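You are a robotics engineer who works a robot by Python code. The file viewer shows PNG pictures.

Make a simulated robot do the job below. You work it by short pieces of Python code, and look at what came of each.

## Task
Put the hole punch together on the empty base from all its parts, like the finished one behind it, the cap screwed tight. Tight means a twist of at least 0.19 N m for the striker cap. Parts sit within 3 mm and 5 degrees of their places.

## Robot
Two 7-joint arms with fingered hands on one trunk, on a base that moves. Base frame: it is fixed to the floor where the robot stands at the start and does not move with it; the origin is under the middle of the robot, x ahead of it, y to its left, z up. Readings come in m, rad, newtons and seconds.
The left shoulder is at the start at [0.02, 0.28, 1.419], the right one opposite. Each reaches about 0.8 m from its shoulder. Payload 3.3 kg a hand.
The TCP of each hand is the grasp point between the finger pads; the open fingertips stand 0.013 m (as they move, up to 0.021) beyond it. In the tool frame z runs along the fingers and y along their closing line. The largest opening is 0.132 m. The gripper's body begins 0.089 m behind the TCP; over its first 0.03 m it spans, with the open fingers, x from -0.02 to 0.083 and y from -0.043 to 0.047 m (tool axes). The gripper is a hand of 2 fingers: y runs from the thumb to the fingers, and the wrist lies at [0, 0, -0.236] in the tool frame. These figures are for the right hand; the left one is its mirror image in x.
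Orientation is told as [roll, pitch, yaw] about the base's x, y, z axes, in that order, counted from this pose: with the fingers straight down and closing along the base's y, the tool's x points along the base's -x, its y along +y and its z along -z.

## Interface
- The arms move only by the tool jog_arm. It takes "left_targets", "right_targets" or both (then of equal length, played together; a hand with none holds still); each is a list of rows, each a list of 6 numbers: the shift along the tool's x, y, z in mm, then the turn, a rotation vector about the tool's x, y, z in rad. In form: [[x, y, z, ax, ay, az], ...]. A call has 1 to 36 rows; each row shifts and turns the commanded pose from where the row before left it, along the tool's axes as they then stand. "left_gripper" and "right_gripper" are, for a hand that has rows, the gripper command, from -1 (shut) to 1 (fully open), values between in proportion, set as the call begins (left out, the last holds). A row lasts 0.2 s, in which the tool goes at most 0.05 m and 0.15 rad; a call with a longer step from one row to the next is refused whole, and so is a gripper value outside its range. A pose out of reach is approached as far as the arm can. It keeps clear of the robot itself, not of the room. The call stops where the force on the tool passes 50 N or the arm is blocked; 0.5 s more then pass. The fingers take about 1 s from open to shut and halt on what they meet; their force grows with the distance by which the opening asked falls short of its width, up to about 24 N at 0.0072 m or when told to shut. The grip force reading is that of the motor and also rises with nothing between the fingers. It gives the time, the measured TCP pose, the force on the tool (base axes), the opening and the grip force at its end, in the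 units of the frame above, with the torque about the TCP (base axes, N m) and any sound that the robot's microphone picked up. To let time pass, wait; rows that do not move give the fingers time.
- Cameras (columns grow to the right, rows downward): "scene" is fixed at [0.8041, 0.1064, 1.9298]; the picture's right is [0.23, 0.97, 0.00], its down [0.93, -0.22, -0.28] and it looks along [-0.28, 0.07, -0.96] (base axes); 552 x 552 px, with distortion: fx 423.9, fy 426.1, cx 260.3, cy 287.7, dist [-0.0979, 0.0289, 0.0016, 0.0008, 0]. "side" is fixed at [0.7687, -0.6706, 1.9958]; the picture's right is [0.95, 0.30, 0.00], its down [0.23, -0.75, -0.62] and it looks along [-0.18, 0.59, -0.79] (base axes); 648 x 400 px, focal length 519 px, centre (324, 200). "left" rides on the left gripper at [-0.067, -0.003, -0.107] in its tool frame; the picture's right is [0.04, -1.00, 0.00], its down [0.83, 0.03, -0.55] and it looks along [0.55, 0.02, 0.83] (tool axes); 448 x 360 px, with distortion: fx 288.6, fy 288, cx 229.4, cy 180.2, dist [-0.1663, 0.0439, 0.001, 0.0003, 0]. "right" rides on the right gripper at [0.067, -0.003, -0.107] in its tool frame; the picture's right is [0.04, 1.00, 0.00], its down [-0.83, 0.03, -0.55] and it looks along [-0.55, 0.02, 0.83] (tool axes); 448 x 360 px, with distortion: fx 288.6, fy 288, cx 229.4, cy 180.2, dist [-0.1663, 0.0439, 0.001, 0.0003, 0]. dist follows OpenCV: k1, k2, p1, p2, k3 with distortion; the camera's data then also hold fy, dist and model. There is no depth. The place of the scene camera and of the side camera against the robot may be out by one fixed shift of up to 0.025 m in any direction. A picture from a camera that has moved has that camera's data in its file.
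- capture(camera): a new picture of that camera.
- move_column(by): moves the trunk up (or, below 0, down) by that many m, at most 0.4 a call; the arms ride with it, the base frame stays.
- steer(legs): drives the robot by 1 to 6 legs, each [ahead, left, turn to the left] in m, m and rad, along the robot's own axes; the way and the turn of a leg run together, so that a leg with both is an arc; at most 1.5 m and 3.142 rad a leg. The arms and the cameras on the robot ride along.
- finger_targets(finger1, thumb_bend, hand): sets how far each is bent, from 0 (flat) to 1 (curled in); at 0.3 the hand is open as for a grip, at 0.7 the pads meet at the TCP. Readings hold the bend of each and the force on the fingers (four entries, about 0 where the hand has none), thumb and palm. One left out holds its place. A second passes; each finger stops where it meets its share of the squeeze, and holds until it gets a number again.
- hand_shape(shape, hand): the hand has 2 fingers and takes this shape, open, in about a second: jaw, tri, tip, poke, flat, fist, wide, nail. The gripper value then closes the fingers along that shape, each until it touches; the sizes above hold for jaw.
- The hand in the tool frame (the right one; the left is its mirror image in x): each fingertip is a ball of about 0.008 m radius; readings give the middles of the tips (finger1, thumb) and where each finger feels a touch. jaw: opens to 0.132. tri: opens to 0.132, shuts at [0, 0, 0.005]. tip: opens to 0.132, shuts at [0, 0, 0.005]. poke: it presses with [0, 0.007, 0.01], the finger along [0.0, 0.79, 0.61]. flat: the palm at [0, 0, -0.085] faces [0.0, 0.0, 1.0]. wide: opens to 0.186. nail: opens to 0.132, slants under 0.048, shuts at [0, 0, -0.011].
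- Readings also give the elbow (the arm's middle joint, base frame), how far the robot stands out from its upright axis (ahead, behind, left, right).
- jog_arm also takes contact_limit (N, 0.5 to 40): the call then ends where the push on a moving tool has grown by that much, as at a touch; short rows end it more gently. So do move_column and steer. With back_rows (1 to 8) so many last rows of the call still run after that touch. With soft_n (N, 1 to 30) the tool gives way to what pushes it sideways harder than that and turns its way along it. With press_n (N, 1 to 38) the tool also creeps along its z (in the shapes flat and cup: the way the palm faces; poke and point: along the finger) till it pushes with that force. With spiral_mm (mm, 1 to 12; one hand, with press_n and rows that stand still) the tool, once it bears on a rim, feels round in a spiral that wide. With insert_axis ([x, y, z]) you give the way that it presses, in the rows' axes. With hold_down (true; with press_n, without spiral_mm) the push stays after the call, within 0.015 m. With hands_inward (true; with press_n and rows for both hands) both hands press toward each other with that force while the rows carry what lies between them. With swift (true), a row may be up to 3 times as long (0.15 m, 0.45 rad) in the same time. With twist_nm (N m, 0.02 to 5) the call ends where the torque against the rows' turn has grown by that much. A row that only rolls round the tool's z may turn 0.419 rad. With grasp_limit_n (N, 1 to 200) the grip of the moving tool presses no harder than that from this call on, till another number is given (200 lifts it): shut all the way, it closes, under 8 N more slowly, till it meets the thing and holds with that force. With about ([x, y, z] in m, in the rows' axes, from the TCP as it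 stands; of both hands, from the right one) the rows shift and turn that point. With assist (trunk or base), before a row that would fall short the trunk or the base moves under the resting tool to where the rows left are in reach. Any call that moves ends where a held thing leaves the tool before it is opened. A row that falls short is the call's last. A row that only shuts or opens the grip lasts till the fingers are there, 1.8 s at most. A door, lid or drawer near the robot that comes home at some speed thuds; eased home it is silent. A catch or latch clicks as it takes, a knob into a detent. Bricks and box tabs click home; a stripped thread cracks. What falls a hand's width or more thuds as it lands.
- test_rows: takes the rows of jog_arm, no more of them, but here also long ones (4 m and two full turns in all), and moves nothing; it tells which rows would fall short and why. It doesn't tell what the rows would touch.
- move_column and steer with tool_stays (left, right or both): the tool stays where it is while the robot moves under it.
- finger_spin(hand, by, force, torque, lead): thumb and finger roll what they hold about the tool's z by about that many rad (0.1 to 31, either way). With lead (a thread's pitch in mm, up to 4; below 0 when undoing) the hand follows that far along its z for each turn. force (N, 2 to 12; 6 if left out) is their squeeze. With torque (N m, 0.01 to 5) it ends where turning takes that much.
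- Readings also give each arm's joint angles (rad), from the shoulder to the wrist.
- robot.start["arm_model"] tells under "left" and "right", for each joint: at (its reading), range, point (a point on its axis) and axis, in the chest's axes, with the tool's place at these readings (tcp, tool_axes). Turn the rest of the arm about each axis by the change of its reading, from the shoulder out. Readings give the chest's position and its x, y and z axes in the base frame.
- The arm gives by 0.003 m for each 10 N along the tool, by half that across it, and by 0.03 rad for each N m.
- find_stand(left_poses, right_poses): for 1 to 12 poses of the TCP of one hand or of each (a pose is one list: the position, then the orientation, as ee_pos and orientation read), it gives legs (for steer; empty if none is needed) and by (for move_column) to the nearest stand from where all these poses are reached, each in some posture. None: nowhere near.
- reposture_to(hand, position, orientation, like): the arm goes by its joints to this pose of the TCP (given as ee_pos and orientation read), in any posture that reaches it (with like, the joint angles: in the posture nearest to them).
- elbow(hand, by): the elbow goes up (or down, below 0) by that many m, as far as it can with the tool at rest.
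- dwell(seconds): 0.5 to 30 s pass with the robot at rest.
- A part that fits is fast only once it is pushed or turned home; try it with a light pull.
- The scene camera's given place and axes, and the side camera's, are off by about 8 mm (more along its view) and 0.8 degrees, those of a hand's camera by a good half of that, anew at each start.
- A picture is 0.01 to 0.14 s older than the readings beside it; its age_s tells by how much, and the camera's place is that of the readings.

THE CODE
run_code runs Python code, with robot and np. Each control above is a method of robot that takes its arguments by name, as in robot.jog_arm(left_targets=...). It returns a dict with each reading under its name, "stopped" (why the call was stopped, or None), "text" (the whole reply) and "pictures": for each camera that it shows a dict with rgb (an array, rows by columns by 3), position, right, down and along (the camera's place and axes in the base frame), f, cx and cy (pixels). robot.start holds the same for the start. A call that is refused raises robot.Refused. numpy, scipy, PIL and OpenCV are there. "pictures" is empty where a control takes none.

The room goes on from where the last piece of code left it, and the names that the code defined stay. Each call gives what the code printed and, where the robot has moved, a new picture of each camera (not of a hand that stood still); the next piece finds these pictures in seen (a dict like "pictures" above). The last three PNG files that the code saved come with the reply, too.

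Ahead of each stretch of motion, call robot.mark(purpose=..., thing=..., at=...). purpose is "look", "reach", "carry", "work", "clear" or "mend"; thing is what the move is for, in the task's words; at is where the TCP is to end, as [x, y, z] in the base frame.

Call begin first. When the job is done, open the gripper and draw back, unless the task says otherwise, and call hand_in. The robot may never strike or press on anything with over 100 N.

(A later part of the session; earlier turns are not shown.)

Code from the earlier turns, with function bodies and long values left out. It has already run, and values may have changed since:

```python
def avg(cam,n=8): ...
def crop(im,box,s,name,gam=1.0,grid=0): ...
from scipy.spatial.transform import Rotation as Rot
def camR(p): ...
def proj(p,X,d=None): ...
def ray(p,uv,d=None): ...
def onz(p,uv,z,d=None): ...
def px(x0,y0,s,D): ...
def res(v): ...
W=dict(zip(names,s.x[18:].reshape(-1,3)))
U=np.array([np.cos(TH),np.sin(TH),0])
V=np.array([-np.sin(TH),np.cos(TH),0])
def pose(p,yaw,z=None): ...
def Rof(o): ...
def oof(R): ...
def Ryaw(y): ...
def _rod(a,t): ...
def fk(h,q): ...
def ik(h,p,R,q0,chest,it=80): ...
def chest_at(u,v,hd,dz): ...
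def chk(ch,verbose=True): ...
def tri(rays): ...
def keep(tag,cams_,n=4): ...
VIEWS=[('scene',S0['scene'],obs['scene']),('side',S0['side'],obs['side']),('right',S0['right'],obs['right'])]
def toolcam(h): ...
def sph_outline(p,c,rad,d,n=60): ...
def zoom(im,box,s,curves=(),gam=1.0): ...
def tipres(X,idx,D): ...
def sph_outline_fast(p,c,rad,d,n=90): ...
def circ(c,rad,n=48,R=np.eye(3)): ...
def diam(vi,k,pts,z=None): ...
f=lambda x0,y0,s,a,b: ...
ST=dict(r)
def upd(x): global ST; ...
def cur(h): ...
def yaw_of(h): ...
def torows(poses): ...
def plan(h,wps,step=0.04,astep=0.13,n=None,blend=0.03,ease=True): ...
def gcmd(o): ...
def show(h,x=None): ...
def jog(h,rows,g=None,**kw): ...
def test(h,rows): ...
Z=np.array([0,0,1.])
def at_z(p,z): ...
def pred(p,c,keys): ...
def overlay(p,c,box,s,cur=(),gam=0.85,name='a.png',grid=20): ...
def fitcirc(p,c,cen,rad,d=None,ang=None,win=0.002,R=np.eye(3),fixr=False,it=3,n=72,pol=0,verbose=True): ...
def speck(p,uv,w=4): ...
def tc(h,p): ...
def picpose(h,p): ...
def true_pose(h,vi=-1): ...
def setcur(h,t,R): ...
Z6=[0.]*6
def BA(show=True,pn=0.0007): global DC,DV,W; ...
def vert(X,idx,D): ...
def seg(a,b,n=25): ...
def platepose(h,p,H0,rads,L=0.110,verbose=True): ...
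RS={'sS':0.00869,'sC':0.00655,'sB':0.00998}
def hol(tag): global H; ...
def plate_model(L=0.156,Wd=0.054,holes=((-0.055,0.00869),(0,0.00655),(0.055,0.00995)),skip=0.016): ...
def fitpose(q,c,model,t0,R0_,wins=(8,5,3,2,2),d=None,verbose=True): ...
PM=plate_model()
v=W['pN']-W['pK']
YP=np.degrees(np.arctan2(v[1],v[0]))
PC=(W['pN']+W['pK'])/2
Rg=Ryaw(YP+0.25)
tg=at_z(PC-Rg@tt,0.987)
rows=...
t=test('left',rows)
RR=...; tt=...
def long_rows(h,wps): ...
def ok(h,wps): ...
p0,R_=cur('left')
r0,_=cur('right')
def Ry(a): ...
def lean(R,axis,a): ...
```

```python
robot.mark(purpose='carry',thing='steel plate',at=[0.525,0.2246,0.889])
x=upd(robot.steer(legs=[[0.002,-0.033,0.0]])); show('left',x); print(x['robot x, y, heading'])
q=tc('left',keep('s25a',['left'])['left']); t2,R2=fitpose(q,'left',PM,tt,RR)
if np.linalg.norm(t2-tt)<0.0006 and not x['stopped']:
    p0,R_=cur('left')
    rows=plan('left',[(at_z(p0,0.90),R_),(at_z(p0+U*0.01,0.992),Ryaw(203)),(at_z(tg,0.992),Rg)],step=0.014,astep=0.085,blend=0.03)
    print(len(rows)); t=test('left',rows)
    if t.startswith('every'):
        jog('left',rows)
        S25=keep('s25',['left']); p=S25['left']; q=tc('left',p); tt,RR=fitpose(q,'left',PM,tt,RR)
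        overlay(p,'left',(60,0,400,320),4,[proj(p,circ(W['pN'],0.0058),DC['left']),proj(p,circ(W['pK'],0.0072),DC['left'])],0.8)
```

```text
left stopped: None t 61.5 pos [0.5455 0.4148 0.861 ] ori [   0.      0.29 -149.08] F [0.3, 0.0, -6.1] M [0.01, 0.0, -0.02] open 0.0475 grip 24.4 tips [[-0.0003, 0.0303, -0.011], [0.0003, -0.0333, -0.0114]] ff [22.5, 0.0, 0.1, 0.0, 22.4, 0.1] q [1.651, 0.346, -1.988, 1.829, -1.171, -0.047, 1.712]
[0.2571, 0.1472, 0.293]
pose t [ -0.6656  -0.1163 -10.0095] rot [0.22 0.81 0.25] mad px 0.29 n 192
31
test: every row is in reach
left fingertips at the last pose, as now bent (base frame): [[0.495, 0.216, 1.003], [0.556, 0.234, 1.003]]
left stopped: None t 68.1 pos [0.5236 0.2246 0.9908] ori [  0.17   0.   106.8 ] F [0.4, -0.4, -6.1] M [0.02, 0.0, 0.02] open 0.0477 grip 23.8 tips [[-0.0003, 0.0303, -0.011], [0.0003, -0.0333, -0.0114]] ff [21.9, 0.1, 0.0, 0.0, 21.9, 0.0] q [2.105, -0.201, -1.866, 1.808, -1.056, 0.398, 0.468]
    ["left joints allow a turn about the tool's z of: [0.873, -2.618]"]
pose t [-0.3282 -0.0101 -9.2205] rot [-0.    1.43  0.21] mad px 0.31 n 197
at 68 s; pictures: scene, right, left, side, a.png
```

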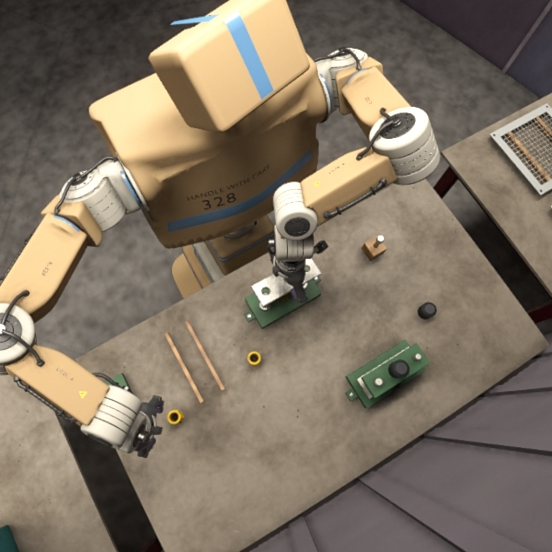

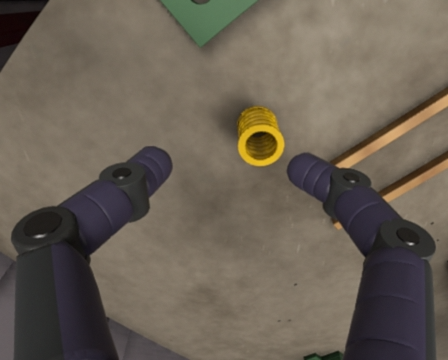

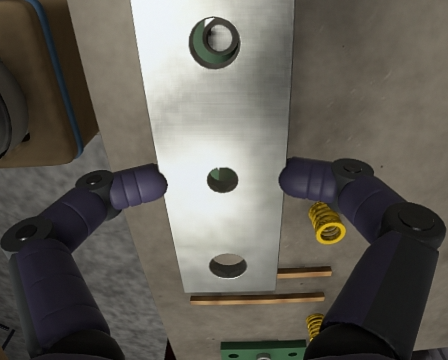

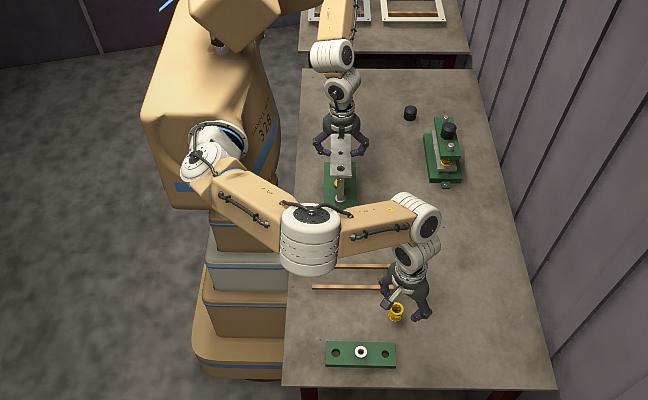

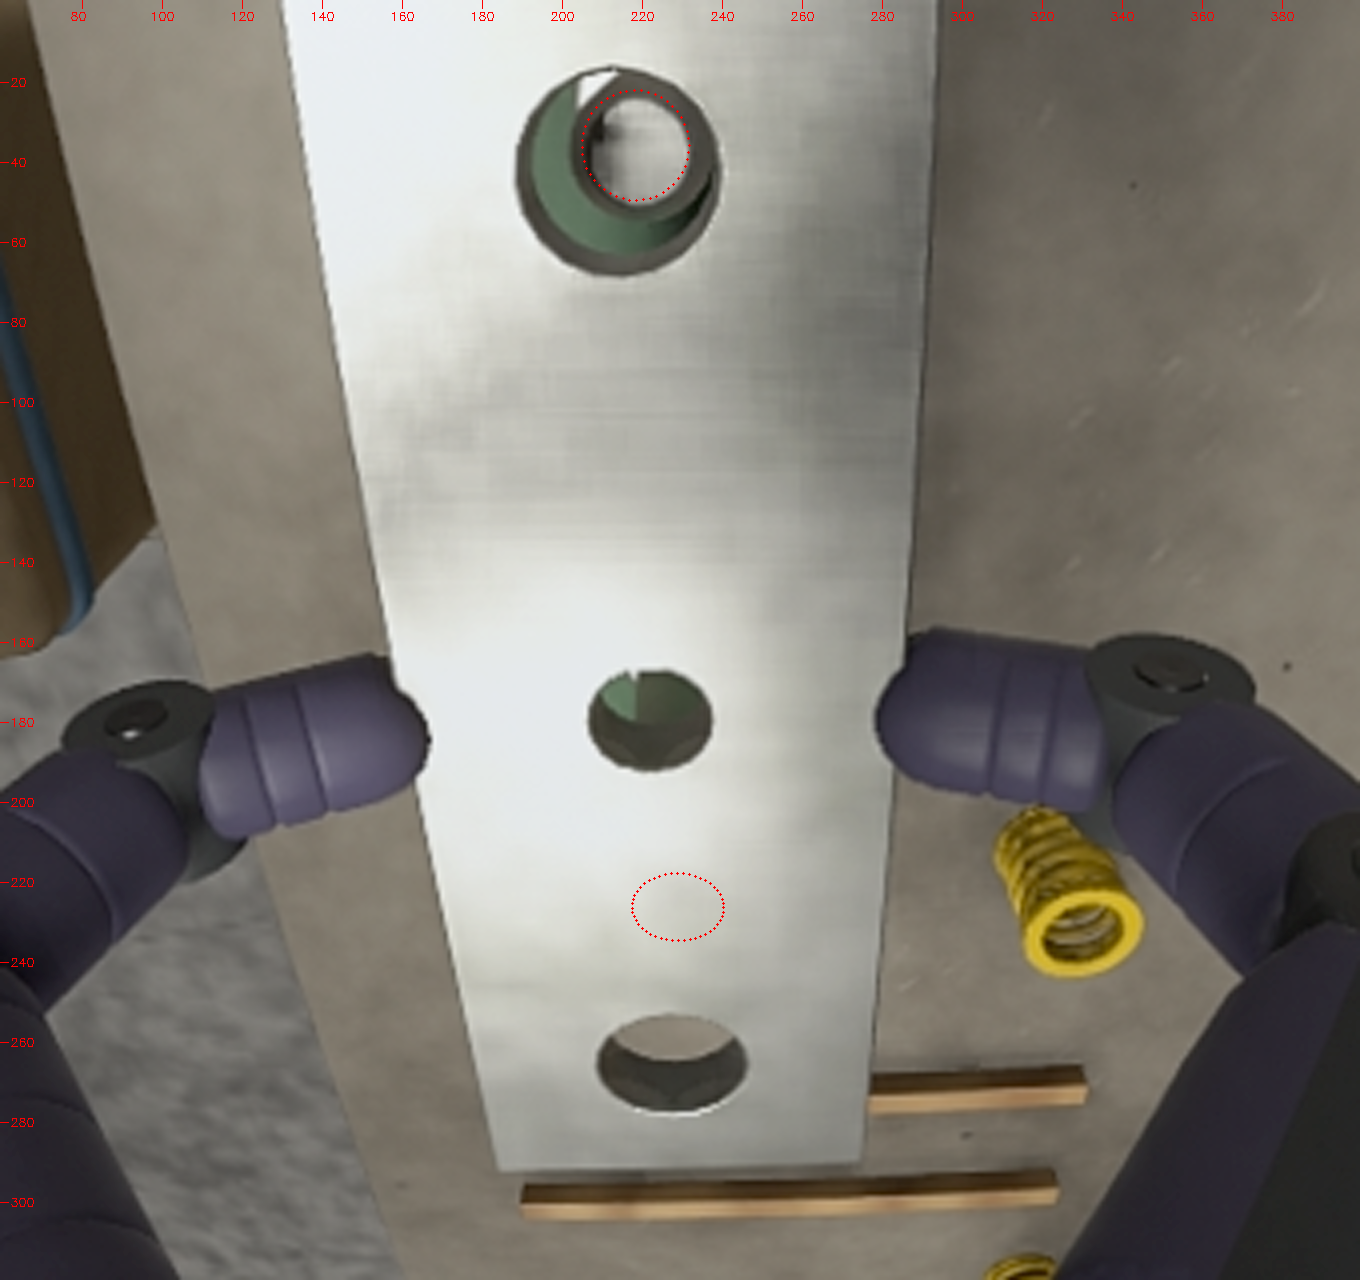

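```python
p=S25['left']; q=tc('left',p); o={}
c1,_=fitcirc(p,'left',W['pN']+U*0.0005,0.0056,win=0.001,pol=-1); c1b,_=fitcirc(p,'left',c1-Z*0.004,0.0076,win=0.001,ang=np.arange(150,330,5))
o['pN']=proj(p,c1,DC['left'])[0]
c2,_=fitcirc(p,'left',W['sp1'],0.016,win=0.003); c2b,_=fitcirc(p,'left',c2,0.011,pol=1); o['sp1']=proj(p,(c2+c2b)/2,DC['left'])[0]
for k in('d1','d2','d6','d3'):
    uv=proj(p,W[k],DC['left'])[0]; print(k,uv)
o['d6']=speck(p,proj(p,W['d6'],DC['left'])[0],3); o['d2']=speck(p,proj(p,W['d2'],DC['left'])[0],3); print(o)
VIEWS.append(('left',p,o)); BA(['pN','pK','sp1','d2','d6'])
t,Rt=true_pose('left'); print(t,np.degrees(oof(Rt)))
Hh={}
for k,x_ in(('sS',-0.055),('sB',0.055)):
    Hh[k],_=fitcirc(q,'left',np.array([x_-0.0005,0,-0.010]),RS[k],win=0.002,pol=1,it=4)
print('L',np.linalg.norm(Hh['sB']-Hh['sS']))
print('posts in tool',Rt.T@(W['pN']-t),Rt.T@(W['pK']-t))
for k,k2 in(('sS','pN'),('sB','pK')):
    e=W[k2]-(t+Rt@(Hh[k]+[0,0,0.0095])); print(k,'error u,v,z',e@U*1000,e@V*1000,e[2]*1000)
```

```text
circle [0.5098 0.2767 0.9711] dia 10.79 mad 0.06 inl 64/72
circle [0.5099 0.2766 0.9671] dia 15.98 mad 0.05 inl 36/36
circle [0.6663 0.1131 0.8872] dia 31.89 mad 0.16 inl 51/72
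circle [0.6661 0.1131 0.8872] dia 22.23 mad 0.15 inl 57/72
d1 [270.2661 227.9456]
d2 [301.1479 282.796 ]
d6 [381.3219 165.6872]
d3 [401.0845 228.9672]
{'pN': array([219.2837,  37.8599]), 'sp1': array([330.3525, 233.246 ]), 'd6': (np.float64(381.2645301601346), np.float64(166.22258678019602)), 'd2': (np.float64(301.34821425619816), np.float64(283.2011555405051))}
cost 104.1
right [ 0.3224 -0.2854  3.3508 -2.103  -1.92    1.2103] sd [0.4 0.5 0.7 1.1 1.3 1.4]
left [ 3.9183  2.5439 -6.2358  1.1378 -5.3057 -1.3579] sd [0.5 0.6 0.6 1.9 1.8 1.7]
view dev [[-0.7, -1.0, 0.2, 0.2, -1.0, -0.0], [-0.7, 0.1, 0.0, 0.7, -0.4, -0.8], [-0.2, -0.4, -0.2, 0.4, -0.0, 0.1]]
pK [0.5411 0.1717 0.9711] [0.4 0.4 0.8] [0.1, 0.2, 0.2]
pN [0.5094 0.2772 0.9712] [0.4 0.4 0.7] [0.1, 0.1, 0.3, 0.0, 0.0]
sp1 [0.6655 0.1142 0.8874] [0.5 0.4 0.8] [0.2, 0.4, 0.6, 0.2, 0.1, 0.2, 0.2]
d2 [ 0.6965 -0.0192  0.85  ] [0.5 0.5 0.8] [0.0, 0.2, 0.1, 0.3, 0.2, 0.2, 0.1, 0.1]
d6 [0.7046 0.1868 0.85  ] [0.5 0.4 0.8] [0.1, 0.2, 0.2, 0.1]
[0.5243 0.2249 0.9919] [  0.0678   0.1348 106.8449]
circle [-0.056  -0.0003 -0.01  ] dia 17.42 mad 0.03 inl 72/72
circle [ 0.0555  0.0004 -0.01  ] dia 20.59 mad 0.09 inl 71/72
L 0.11148016485324944
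posts in tool [-0.0545 -0.0009  0.0206] [ 0.0557 -0.0006  0.0209]
sS error u,v,z 0.5832479166860233 -1.5955050313937948 -21.059625459737607
sB error u,v,z 0.9720154875987761 -0.2851958696037623 -21.367991056566392
at 68 s; pictures: none, as the robot has not moved
```

```python
def rel(h,dp,dyaw=0,n=1,dR=None):
    t,R=cur(h); R1=Rot.from_euler('z',dyaw,degrees=True).as_matrix()@R if dR is None else dR@R
    return plan(h,[(t+np.array(dp),R1)],n=n,ease=False)
setcur('left',t,Rt)
jog('left',rel('left',U*0.0008-V*0.0015-Z*0.017,0.2,4))
S26=keep('s26',['left']); p=S26['left']; q=tc('left',p); t,Rt=picpose('left',p)
pn=Rt.T@(W['pN']-t); print(pn)
c1,_=fitcirc(q,'left',pn,0.0054,win=0.0015,pol=-1)
for k in Hh: Hh[k],_=fitcirc(q,'left',Hh[k],RS[k],win=0.002,pol=1,it=4)
print('post - hole (tool)',(c1-Hh['sS'])*1000)
overlay(q,'left',(170,0,270,290),4,[proj(q,circ(c1,0.0054),DC['left']),proj(q,circ(Rt.T@(W['pK']-t),0.0072),DC['left'])],0.8)
```

```text
left stopped: None t 69.1 pos [0.5249 0.2237 0.9749] ori [  0.29   0.06 106.91] F [0.5, 0.7, -6.5] M [-0.01, -0.01, 0.0] open 0.0477 grip 23.9 tips [[-0.0003, 0.0303, -0.011], [0.0003, -0.0333, -0.0114]] ff [21.8, 0.1, 0.0, 0.0, 21.9, 0.0] q [2.065, -0.218, -1.895, 1.796, -1.045, 0.361, 0.464]
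    ["left joints allow a turn about the tool's z of: [0.698, -2.618]"]
[-0.0567  0.0001  0.0045]
circle [-0.0555  0.0001  0.0045] dia 10.99 mad 0.06 inl 72/72
circle [-0.056  -0.0002 -0.01  ] dia 17.46 mad 0.03 inl 72/72
circle [ 0.0548  0.0003 -0.01  ] dia 20.38 mad 0.10 inl 69/72
post - hole (tool) [ 0.4647  0.3757 14.5381]
at 69 s; pictures: scene, left, side, a.png
```

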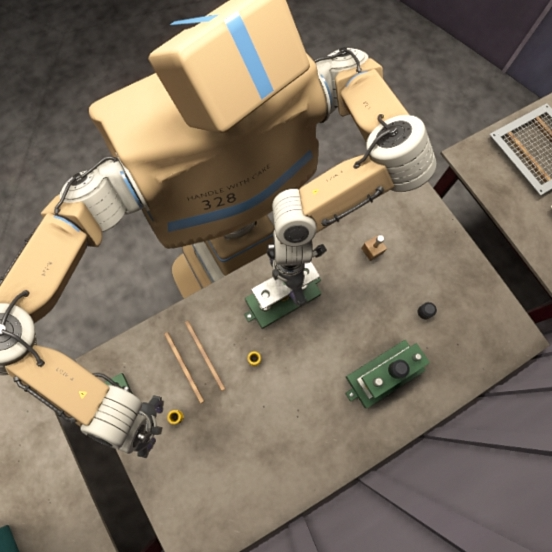

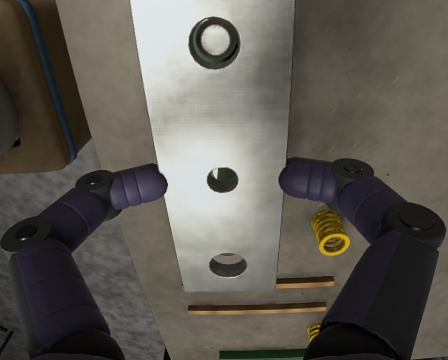

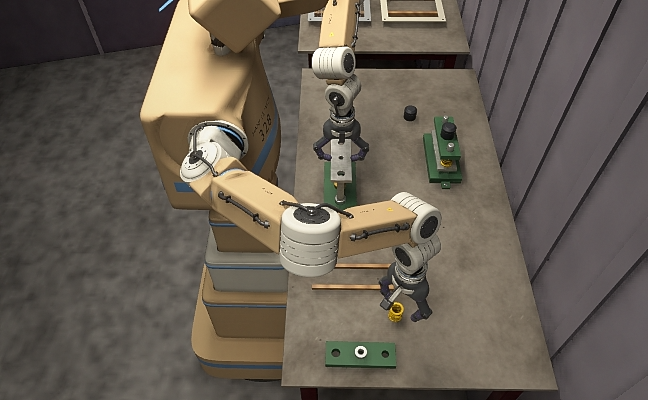

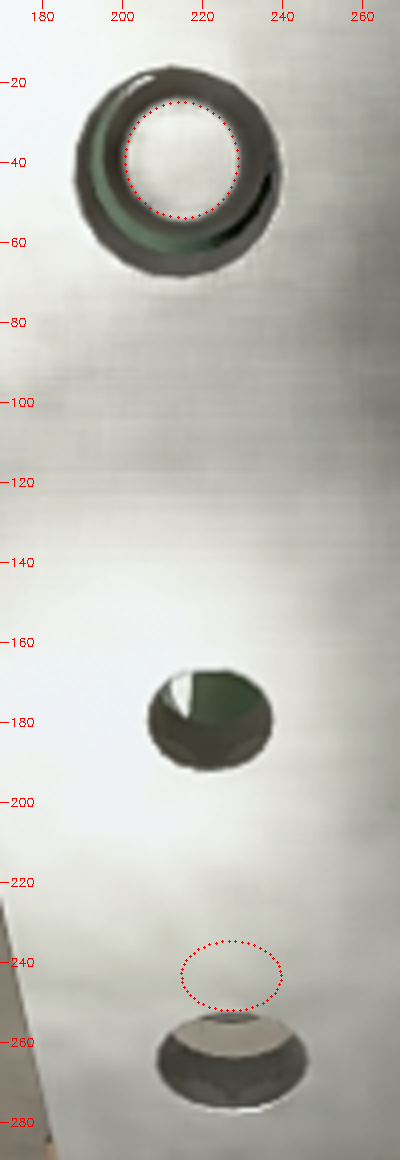

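```python
rows=rel('left',-Z*0.024,0,8); rows[0][0]+=0.4; rows[0][1]+=0.3
jog('left',rows,contact_limit=6)
S27=keep('s27',['left'])
```

```text
left stopped: None t 71.0 pos [0.5245 0.2229 0.9512] ori [  0.29   0.06 106.91] F [-0.9, 2.1, -3.4] M [-0.01, 0.03, 0.02] open 0.0477 grip 23.5 tips [[-0.0003, 0.0303, -0.011], [0.0003, -0.0333, -0.0114]] ff [22.2, 0.0, 0.0, 0.1, 22.4, 0.0] q [2.009, -0.241, -1.937, 1.78, -1.028, 0.307, 0.461]
    ["left joints allow a turn about the tool's z of: [0.349, -2.618]"]
at 71 s; pictures: scene, left, side
```

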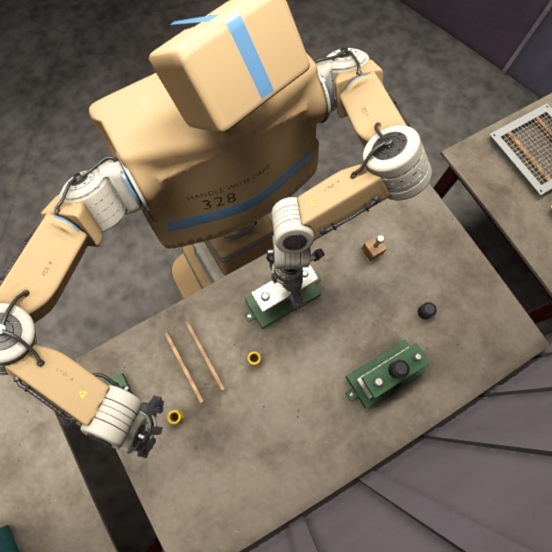

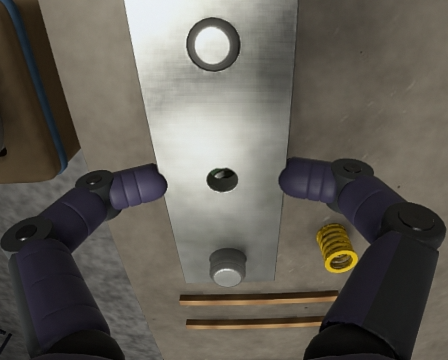

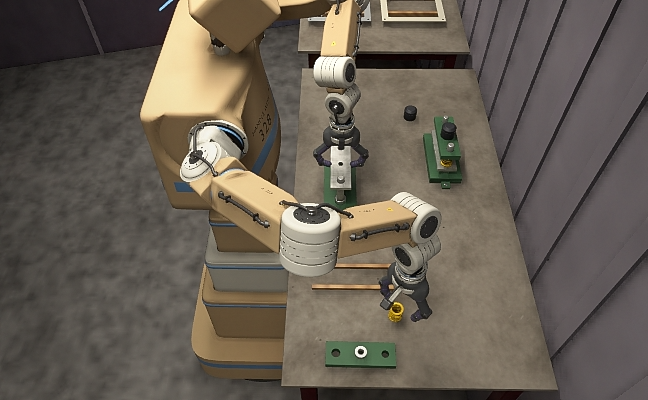

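```python
q=tc('left',S27['left']); t3,R3=fitpose(q,'left',PM,tt,RR)
F=np.array(ST['left_contact_force']); print(F@U,F@V)
overlay(q,'left',(100,0,340,310),4,[proj(q,PM[0]@R3.T+t3,DC['left'])],0.8)
```

```text
pose t [-0.6605  0.0935 -9.4324] rot [ 0.53 -3.55  0.1 ] mad px 0.32 n 197
-0.2585831536763883 2.2700517070399022
at 71 s; pictures: a.png
```

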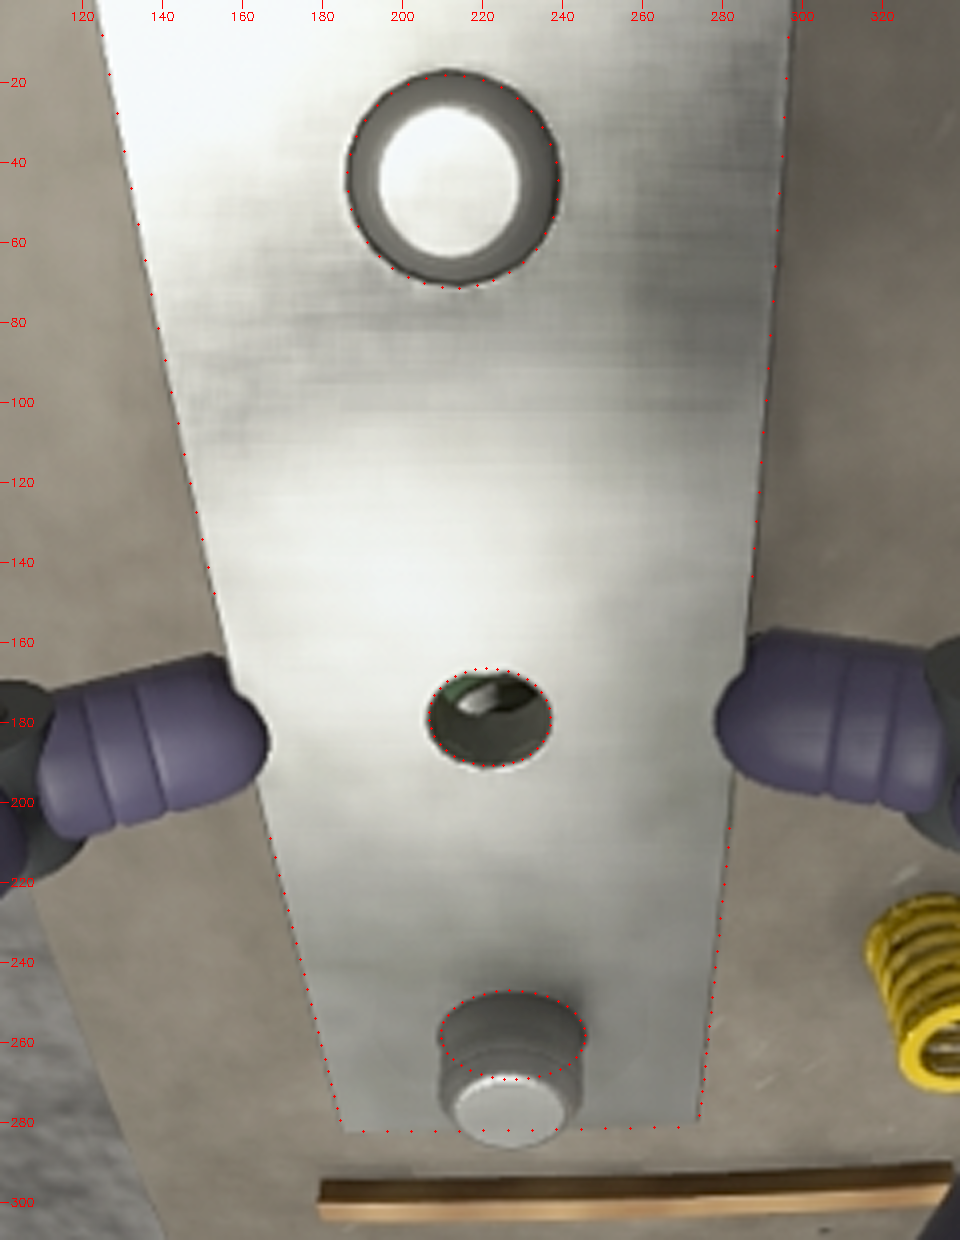

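```python
t,R=cur('left'); pv=np.array([0,0,-0.008])
R1=R@Ry(4.0); t1=t+R@pv-R1@pv+V*0.0008
rows=plan('left',[(t1-Z*0.006,R1),(t1-Z*0.032,R1)],step=0.004,astep=0.025,ease=False,blend=0.002)
jog('left',rows,contact_limit=7)
S28=keep('s28',['left']); q=tc('left',S28['left']); t3,R3=fitpose(q,'left',PM,t3,R3)
F=np.array(ST['left_contact_force']); print(F@U,F@V); t,R=cur('left'); print('plate axes z',(R@R3)[2])
```

```text
left stopped: stopped in row 4 (left hand): the force on the tool changed by as much as was asked; the commanded pose now lies on the row's line, as far along as the tool got t 72.2 pos [0.5248 0.2232 0.9505] ori [ -0.06   3.38 107.09] F [-0.1, 0.0, -6.6] M [0.03, 0.03, -0.04] open 0.0476 grip 23.6 tips [[0.0007, 0.0314, -0.0109], [-0.0001, -0.0316, -0.0111]] ff [20.9, 0.0, 0.1, 0.0, 21.6, 0.0] q [1.991, -0.182, -1.929, 1.845, -0.998, 0.239, 0.473]
    ["left joints allow a turn about the tool's z of: [1.571, -2.618]", "stopped in row 4 (left hand): the force on the tool changed by as much as was asked; the commanded pose now lies on the row's line, as far along as the tool got"]
pose t [-0.3978  0.4054 -9.0221] rot [ 0.67 -1.31  0.4 ] mad px 0.46 n 197
-0.0957822494845315 0.028736051984971197
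plate axes z [ 0.0361 -0.0131 -0.9993]
at 72 s; pictures: scene, left, side
```

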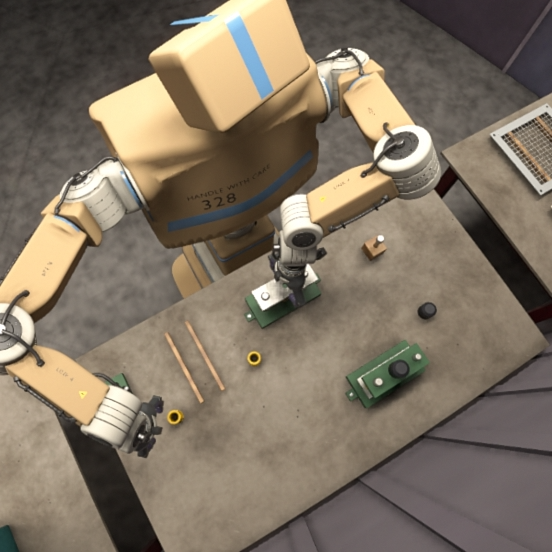

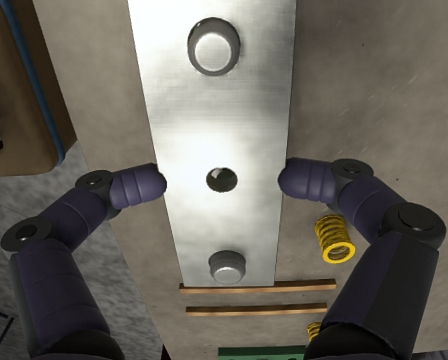

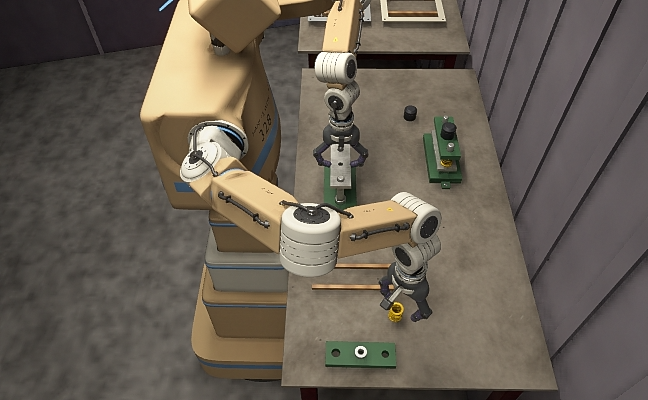

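```python
t,R=cur('left')
R1=R@Ry(-1.4); t1=t+R@pv-R1@pv
rows=plan('left',[(t1-Z*0.030,R1),(t1-Z*0.068,R1)],step=0.0045,astep=0.025,ease=False,blend=0.002)
jog('left',rows,contact_limit=11)
S29=keep('s29',['left']); q=tc('left',S29['left'])
F=np.array(ST['left_contact_force']); print(F@U,F@V)
t3,R3=fitpose(q,'left',PM,t3,R3); t,R=cur('left'); print('plate axes z',(R@R3)[2],'top',t+R@t3)
```

```text
left stopped: None t 75.8 pos [0.5253 0.2224 0.8851] ori [ -0.11   2.69 107.14] F [0.7, 1.7, 2.7] M [-0.05, 0.03, -0.03] open 0.0476 grip 24.3 tips [[0.0003, 0.0314, -0.011], [-0.0001, -0.0316, -0.0111]] ff [22.9, 0.0, 0.1, 0.1, 24.2, 0.0] q [1.831, -0.246, -2.053, 1.754, -0.955, 0.115, 0.422]
    ["left joints allow a turn about the tool's z of: [0.524, -2.793]"]
1.1589886301362307 1.427145877342237
pose t [ -1.062    0.2232 -10.1154] rot [ 0.27 -2.15  0.35] mad px 0.34 n 134
plate axes z [ 0.0095 -0.007  -0.9999] top [0.5246 0.2238 0.8952]
at 76 s; pictures: scene, left, side
```

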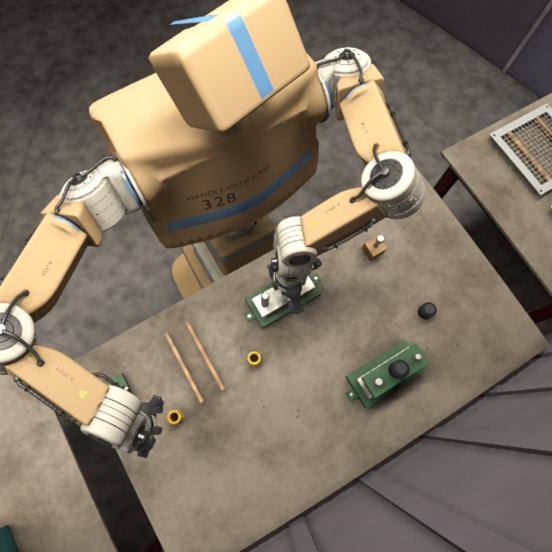

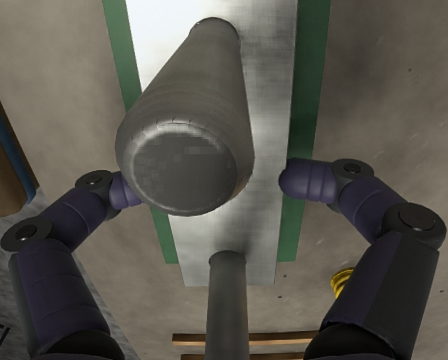

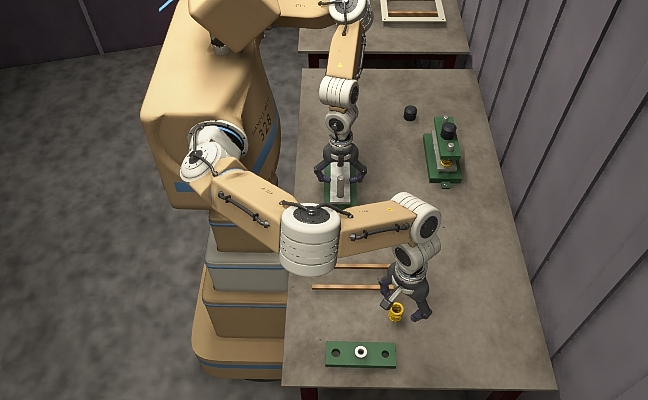

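```python
robot.mark(purpose='clear',thing='steel plate',at=[0.525,0.2235,1.01])
t,R=cur('left')
jog('left',rel('left',Z*0.002,0,1)+[Z6]*3,gcmd(0.066))
S30=keep('s30',['left'])
t,R=cur('left')
jog('left',plan('left',[(at_z(t,0.93),R),(at_z(t,1.012),Ryaw(YP))],step=0.035))
S31=keep('s31',['left']); p=S31['left']
Rpl=np.c_[-V,-U,-Z]; Rpl=Ryaw(YP)
t4,R4=fitpose(p,'left',PM,at_z(PC,0.896),Rpl,wins=(5,3,2,2)); print('tilt',R4[2], 'yaw',np.degrees(oof(R4)))
overlay(p,'left',(120,0,340,200),6,[proj(p,PM[0]@R4.T+t4,DC['left'])],0.8)
```

```text
left stopped: None t 77.1 pos [0.5259 0.222  0.8849] ori [ -0.11   2.69 107.26] F [0.5, -0.5, 0.5] M [-0.03, 0.02, -0.02] open 0.0641 grip 0.0 tips [[0.0004, 0.0406, 0.0008], [0.0004, -0.0413, 0.0022]] ff [0.0, 0.1, 0.1, 0.1, 0.0, 0.1] q [1.829, -0.25, -2.054, 1.751, -0.955, 0.117, 0.421]
    ["left joints allow a turn about the tool's z of: [0.524, -2.793]"]
left stopped: None t 78.6 pos [0.5255 0.2217 1.0112] ori [  0.17   0.11 106.8 ] F [0.3, -0.2, 0.3] M [-0.01, 0.0, 0.0] open 0.066 grip 0.0 tips [[0.0004, 0.0406, 0.0008], [0.0002, -0.0416, 0.0013]] ff [0.0, 0.0, 0.0, 0.1, 0.0, 0.0] q [2.138, -0.19, -1.82, 1.784, -1.096, 0.452, 0.445]
    ["left joints allow a turn about the tool's z of: [1.047, -2.618]"]
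pose t [526.5944 222.6363 896.1836] rot [ 144.13 -107.39    0.81] mad px 0.21 n 178
tilt [ 0.01   -0.0018 -0.9999] yaw [ -0.1031   0.5705 106.6193]
at 79 s; pictures: scene, left, side, a.png
```

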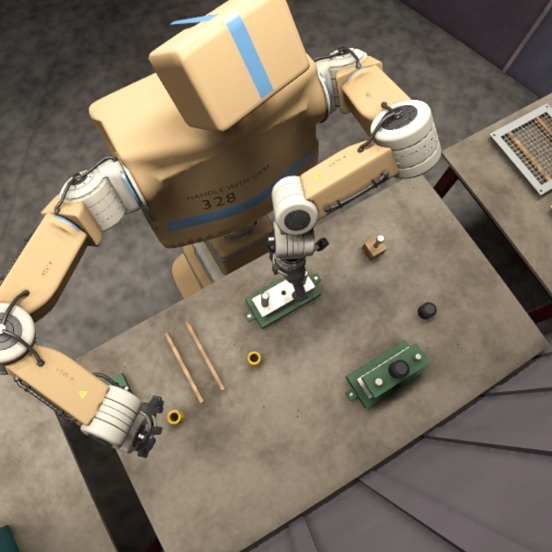

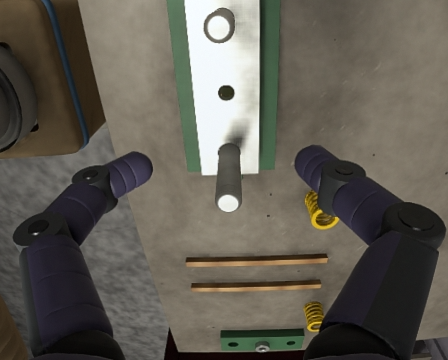

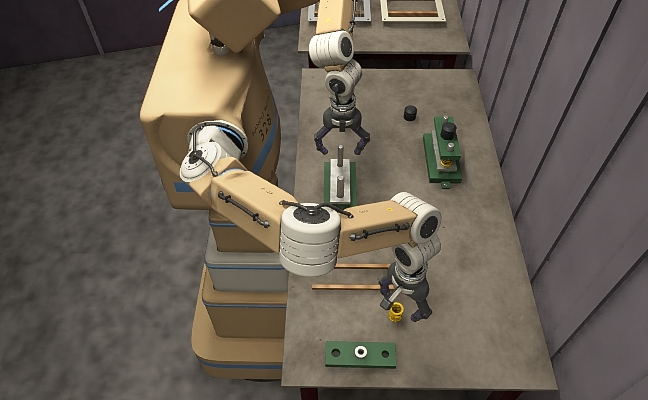

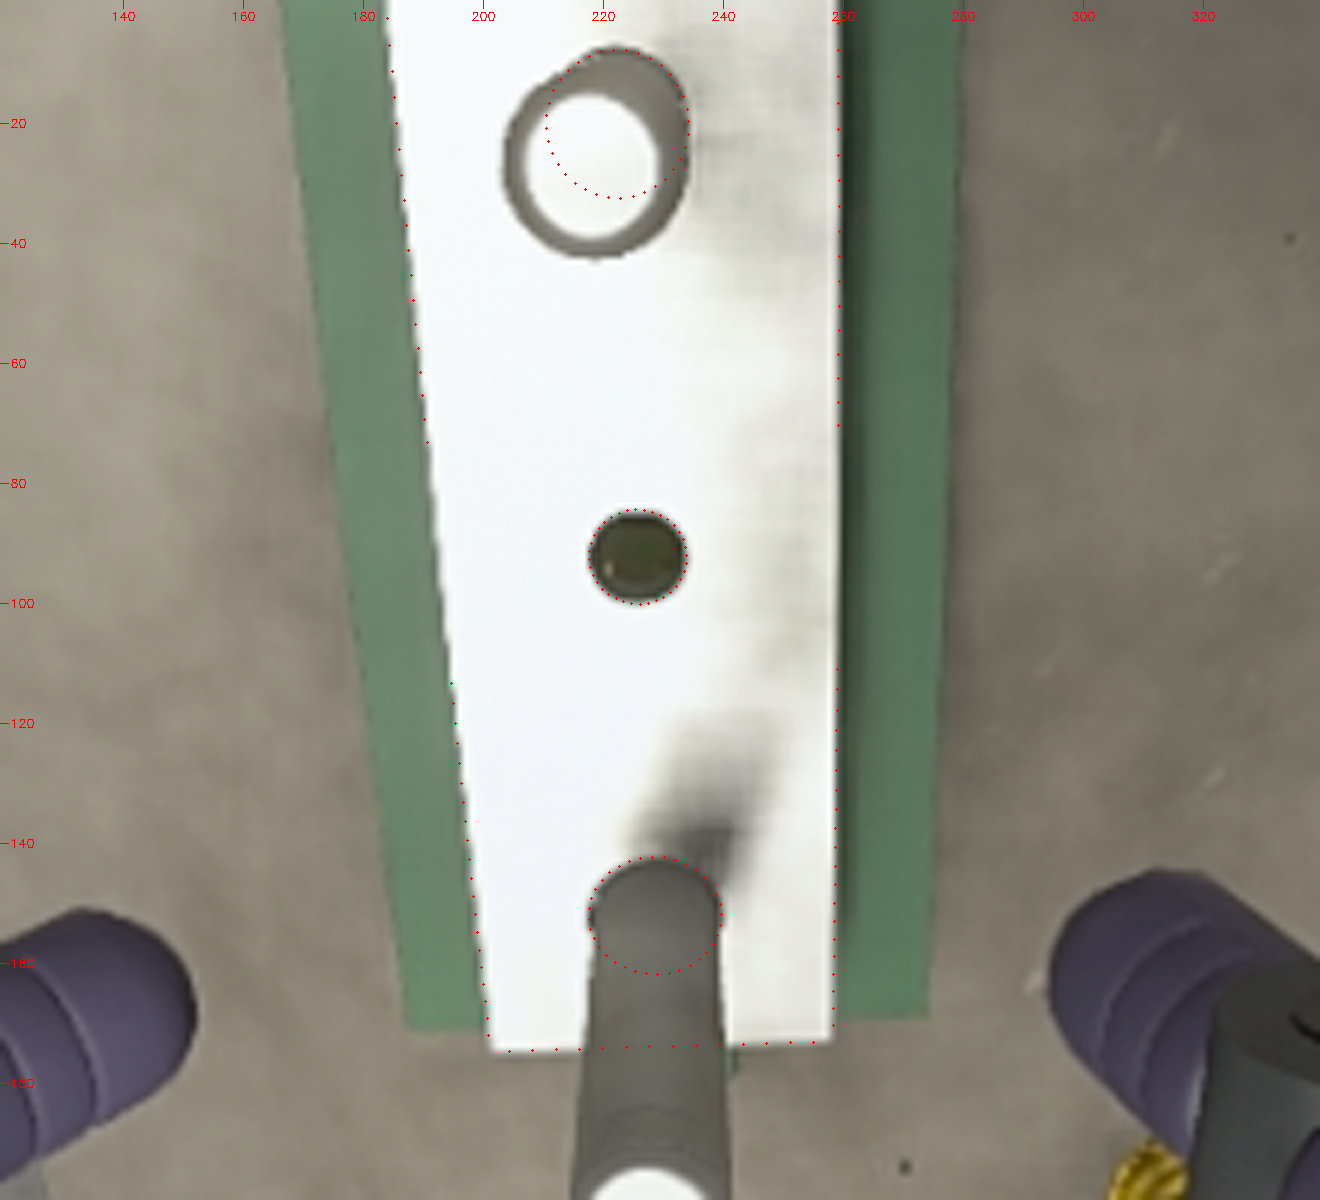

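```python
Rl=lean(Ryaw(YP),U,11)
rr=plan('right',[(at_z(W['sp2'],0.925),Rl)],step=0.02,astep=0.11)
rl=plan('left',[(at_z(W['punch'],1.012),Ryaw(YP))],step=0.035)
n=max(len(rr),len(rl)); rr=plan('right',[(at_z(W['sp2'],0.925),Rl)],n=n); rl=plan('left',[(at_z(W['punch'],1.012),Ryaw(YP))],n=n)
t=robot.test_rows(left_targets=rl,right_targets=rr)['text']; print(n,t)
if t.startswith('every'):
    robot.mark(purpose='reach',thing='spring',at=[float(W['sp2'][0]),float(W['sp2'][1]),0.882])
    x=upd(robot.jog_arm(left_targets=rl,right_targets=rr)); show('left',x); show('right',x)
    S32=keep('s32',['left','right']); p=S32['right']
    c1,_=fitcirc(p,'right',W['sp2'],0.016,win=0.003); c2,_=fitcirc(p,'right',c1,0.011,pol=1)
    t,Rt=picpose('right',p); print(t, 'spring top in tool',Rt.T@((c1+c2)/2-t))
    overlay(p,'right',(120,40,340,240),5,[proj(p,circ(c1,0.016),DC['right'])],0.8)
```

```text
10 every row is in reach
left fingertips at the last pose, as now bent (base frame): [[0.416, 0.484, 1.012], [0.496, 0.508, 1.013]]
right fingertips at the last pose, as now bent (base frame): [[0.726, -0.112, 0.919], [0.791, -0.093, 0.919]]
left stopped: None t 81.2 pos [0.4541 0.4953 1.0132] ori [ -0.06  -0.17 106.63] F [-0.3, -0.2, -0.8] M [-0.01, -0.01, 0.0] open 0.066 grip 0.0 tips [[0.0004, 0.0406, 0.0008], [0.0002, -0.0416, 0.0013]] ff [0.0, 0.0, 0.0, 0.0, 0.0, 0.0] q [2.267, 0.754, -2.08, 2.365, -1.216, 0.323, -0.03]
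    ["left joints allow a turn about the tool's z of: [2.967, -2.967]", "right joints allow a turn about the tool's z of: [4.014, -2.094]"]
right stopped: None t 81.2 pos [ 0.7585 -0.1033  0.9237] ori [  0.06 -10.66 106.63] F [0.5, -0.1, -0.5] M [0.0, 0.0, 0.01] open 0.0509 grip 0.1 tips [[0.0001, 0.0334, 0.0058], [0.0005, -0.0342, 0.0047]] ff [0.0, 0.0, 0.0, 0.1, 0.0, 0.1] q [1.913, 0.915, -2.18, 1.567, -1.103, 0.344, -0.909]
    ["left joints allow a turn about the tool's z of: [2.967, -2.967]", "right joints allow a turn about the tool's z of: [4.014, -2.094]"]
circle [ 0.7575 -0.1029  0.8875] dia 31.73 mad 0.05 inl 72/72
circle [ 0.7575 -0.1029  0.8875] dia 21.99 mad 0.06 inl 71/72
[ 0.7566 -0.1018  0.9245] spring top in tool [ 0.0081 -0.0007  0.0361]
at 81 s; pictures: scene, right, left, side, a.png
```

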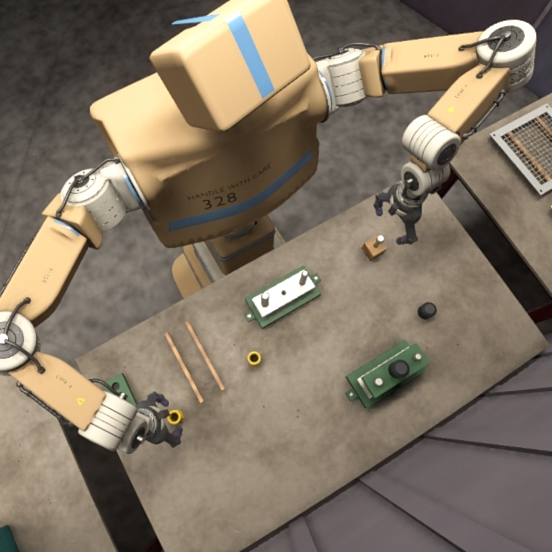

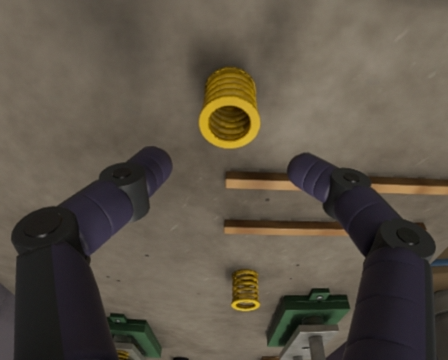

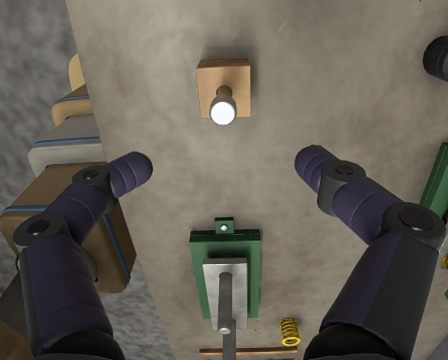

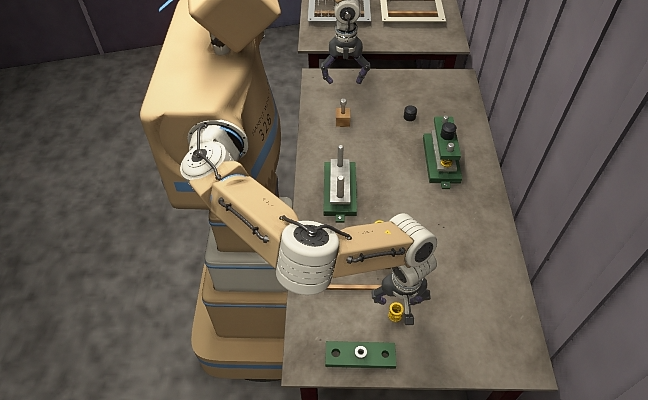

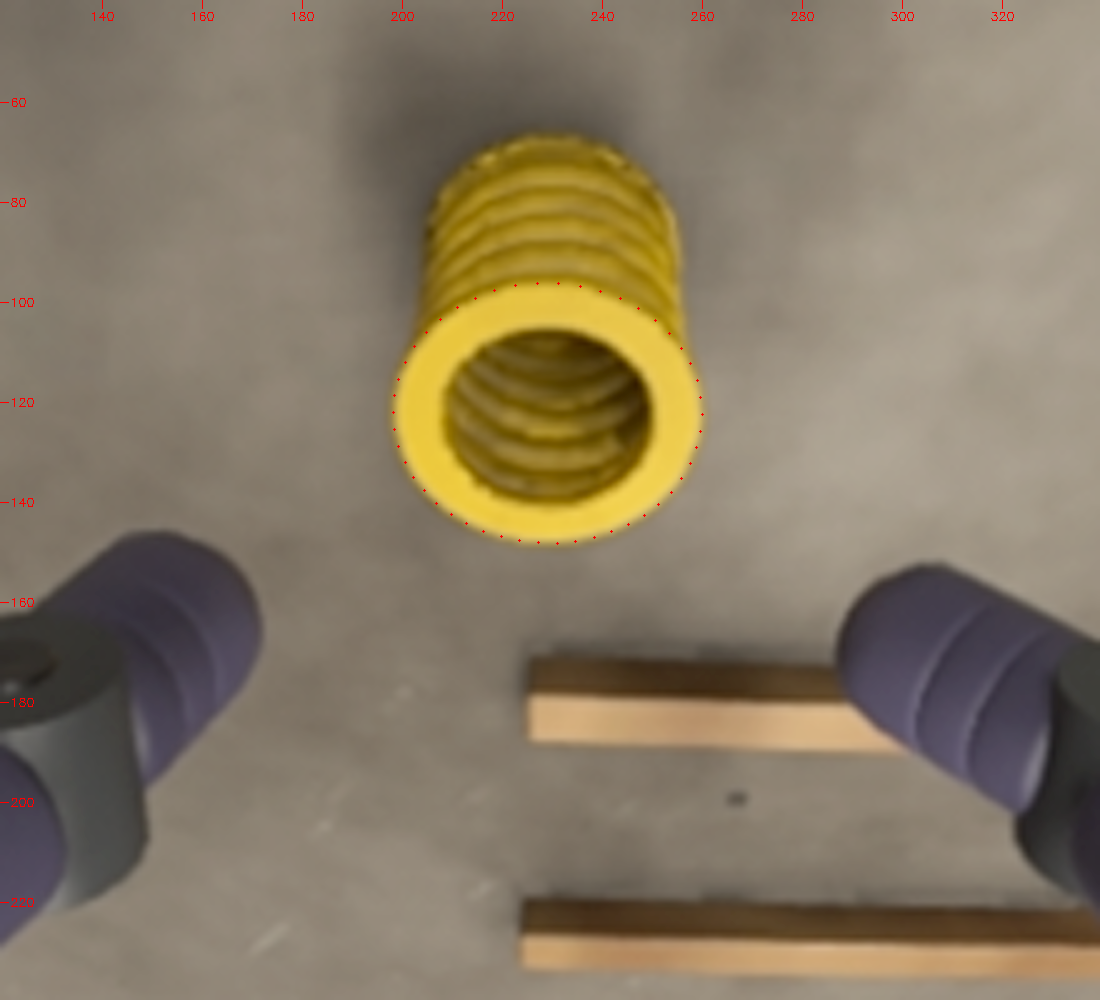

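```python
setcur('right',t,Rt); top=(c1+c2)/2
tg=top-Z*0.009-Rl@np.array([0,-0.0002,0.005])
jog('right',plan('right',[(tg,Rl)],step=0.014))
S33=keep('s33',['right']); p=S33['right']; q=tc('right',p); t,Rt=picpose('right',p)
RSP=Rt.T@np.diag([1,-1,-1.])   # spring axes (z down) in the tool frame
st,_=fitcirc(q,'right',Rt.T@(top-t),0.016,win=0.003,R=RSP)
gp=st+RSP[:,2]*0.009; e=(gp-[0,0,0.005])*1000; print('grip point error',e)
jog('right',[[e[0],e[1],0,0,0,0]]+[Z6]*6,-1,grasp_limit_n=14)
S34=keep('s34',['right']); q=tc('right',S34['right'])
st,_=fitcirc(q,'right',st,0.016,win=0.003,R=RSP)
overlay(q,'right',(150,90,320,230),6,[proj(q,circ(st,0.016,R=RSP),DC['right']),proj(q,circ(st+RSP[:,2]*0.0372,0.016,R=RSP),DC['right'])],0.8)
```

```text
right stopped: None t 82.4 pos [ 0.7591 -0.1043  0.883 ] ori [ -0.34 -11.06 106.57] F [0.0, 0.8, -0.3] M [-0.01, 0.0, 0.01] open 0.0509 grip 0.1 tips [[0.0001, 0.0334, 0.0058], [0.0005, -0.0342, 0.0047]] ff [0.0, 0.1, 0.0, 0.0, 0.1, 0.0] q [1.796, 0.904, -2.185, 1.517, -1.009, 0.305, -0.934]
    ["right joints allow a turn about the tool's z of: [4.189, -2.094]"]
circle [-0.001  -0.0001 -0.0037] dia 31.89 mad 0.08 inl 72/72
grip point error [ 0.7522 -0.0499  0.1326]
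right stopped: None t 85.0 pos [ 0.76   -0.1047  0.8833] ori [ -0.34 -11.06 106.57] F [-0.1, -0.3, -0.1] M [0.0, -0.01, 0.01] open 0.0271 grip 14.6 tips [[0.0, 0.0217, 0.0055], [0.0, -0.0204, 0.0042]] ff [12.0, 0.0, 0.0, 0.0, 12.0, 0.1] q [1.796, 0.906, -2.185, 1.515, -1.007, 0.305, -0.937]
    ["right joints allow a turn about the tool's z of: [4.189, -2.094]"]
circle [-0.0027  0.0016 -0.0034] dia 32.26 mad 0.11 inl 72/72
at 85 s; pictures: scene, right, side, a.png
```

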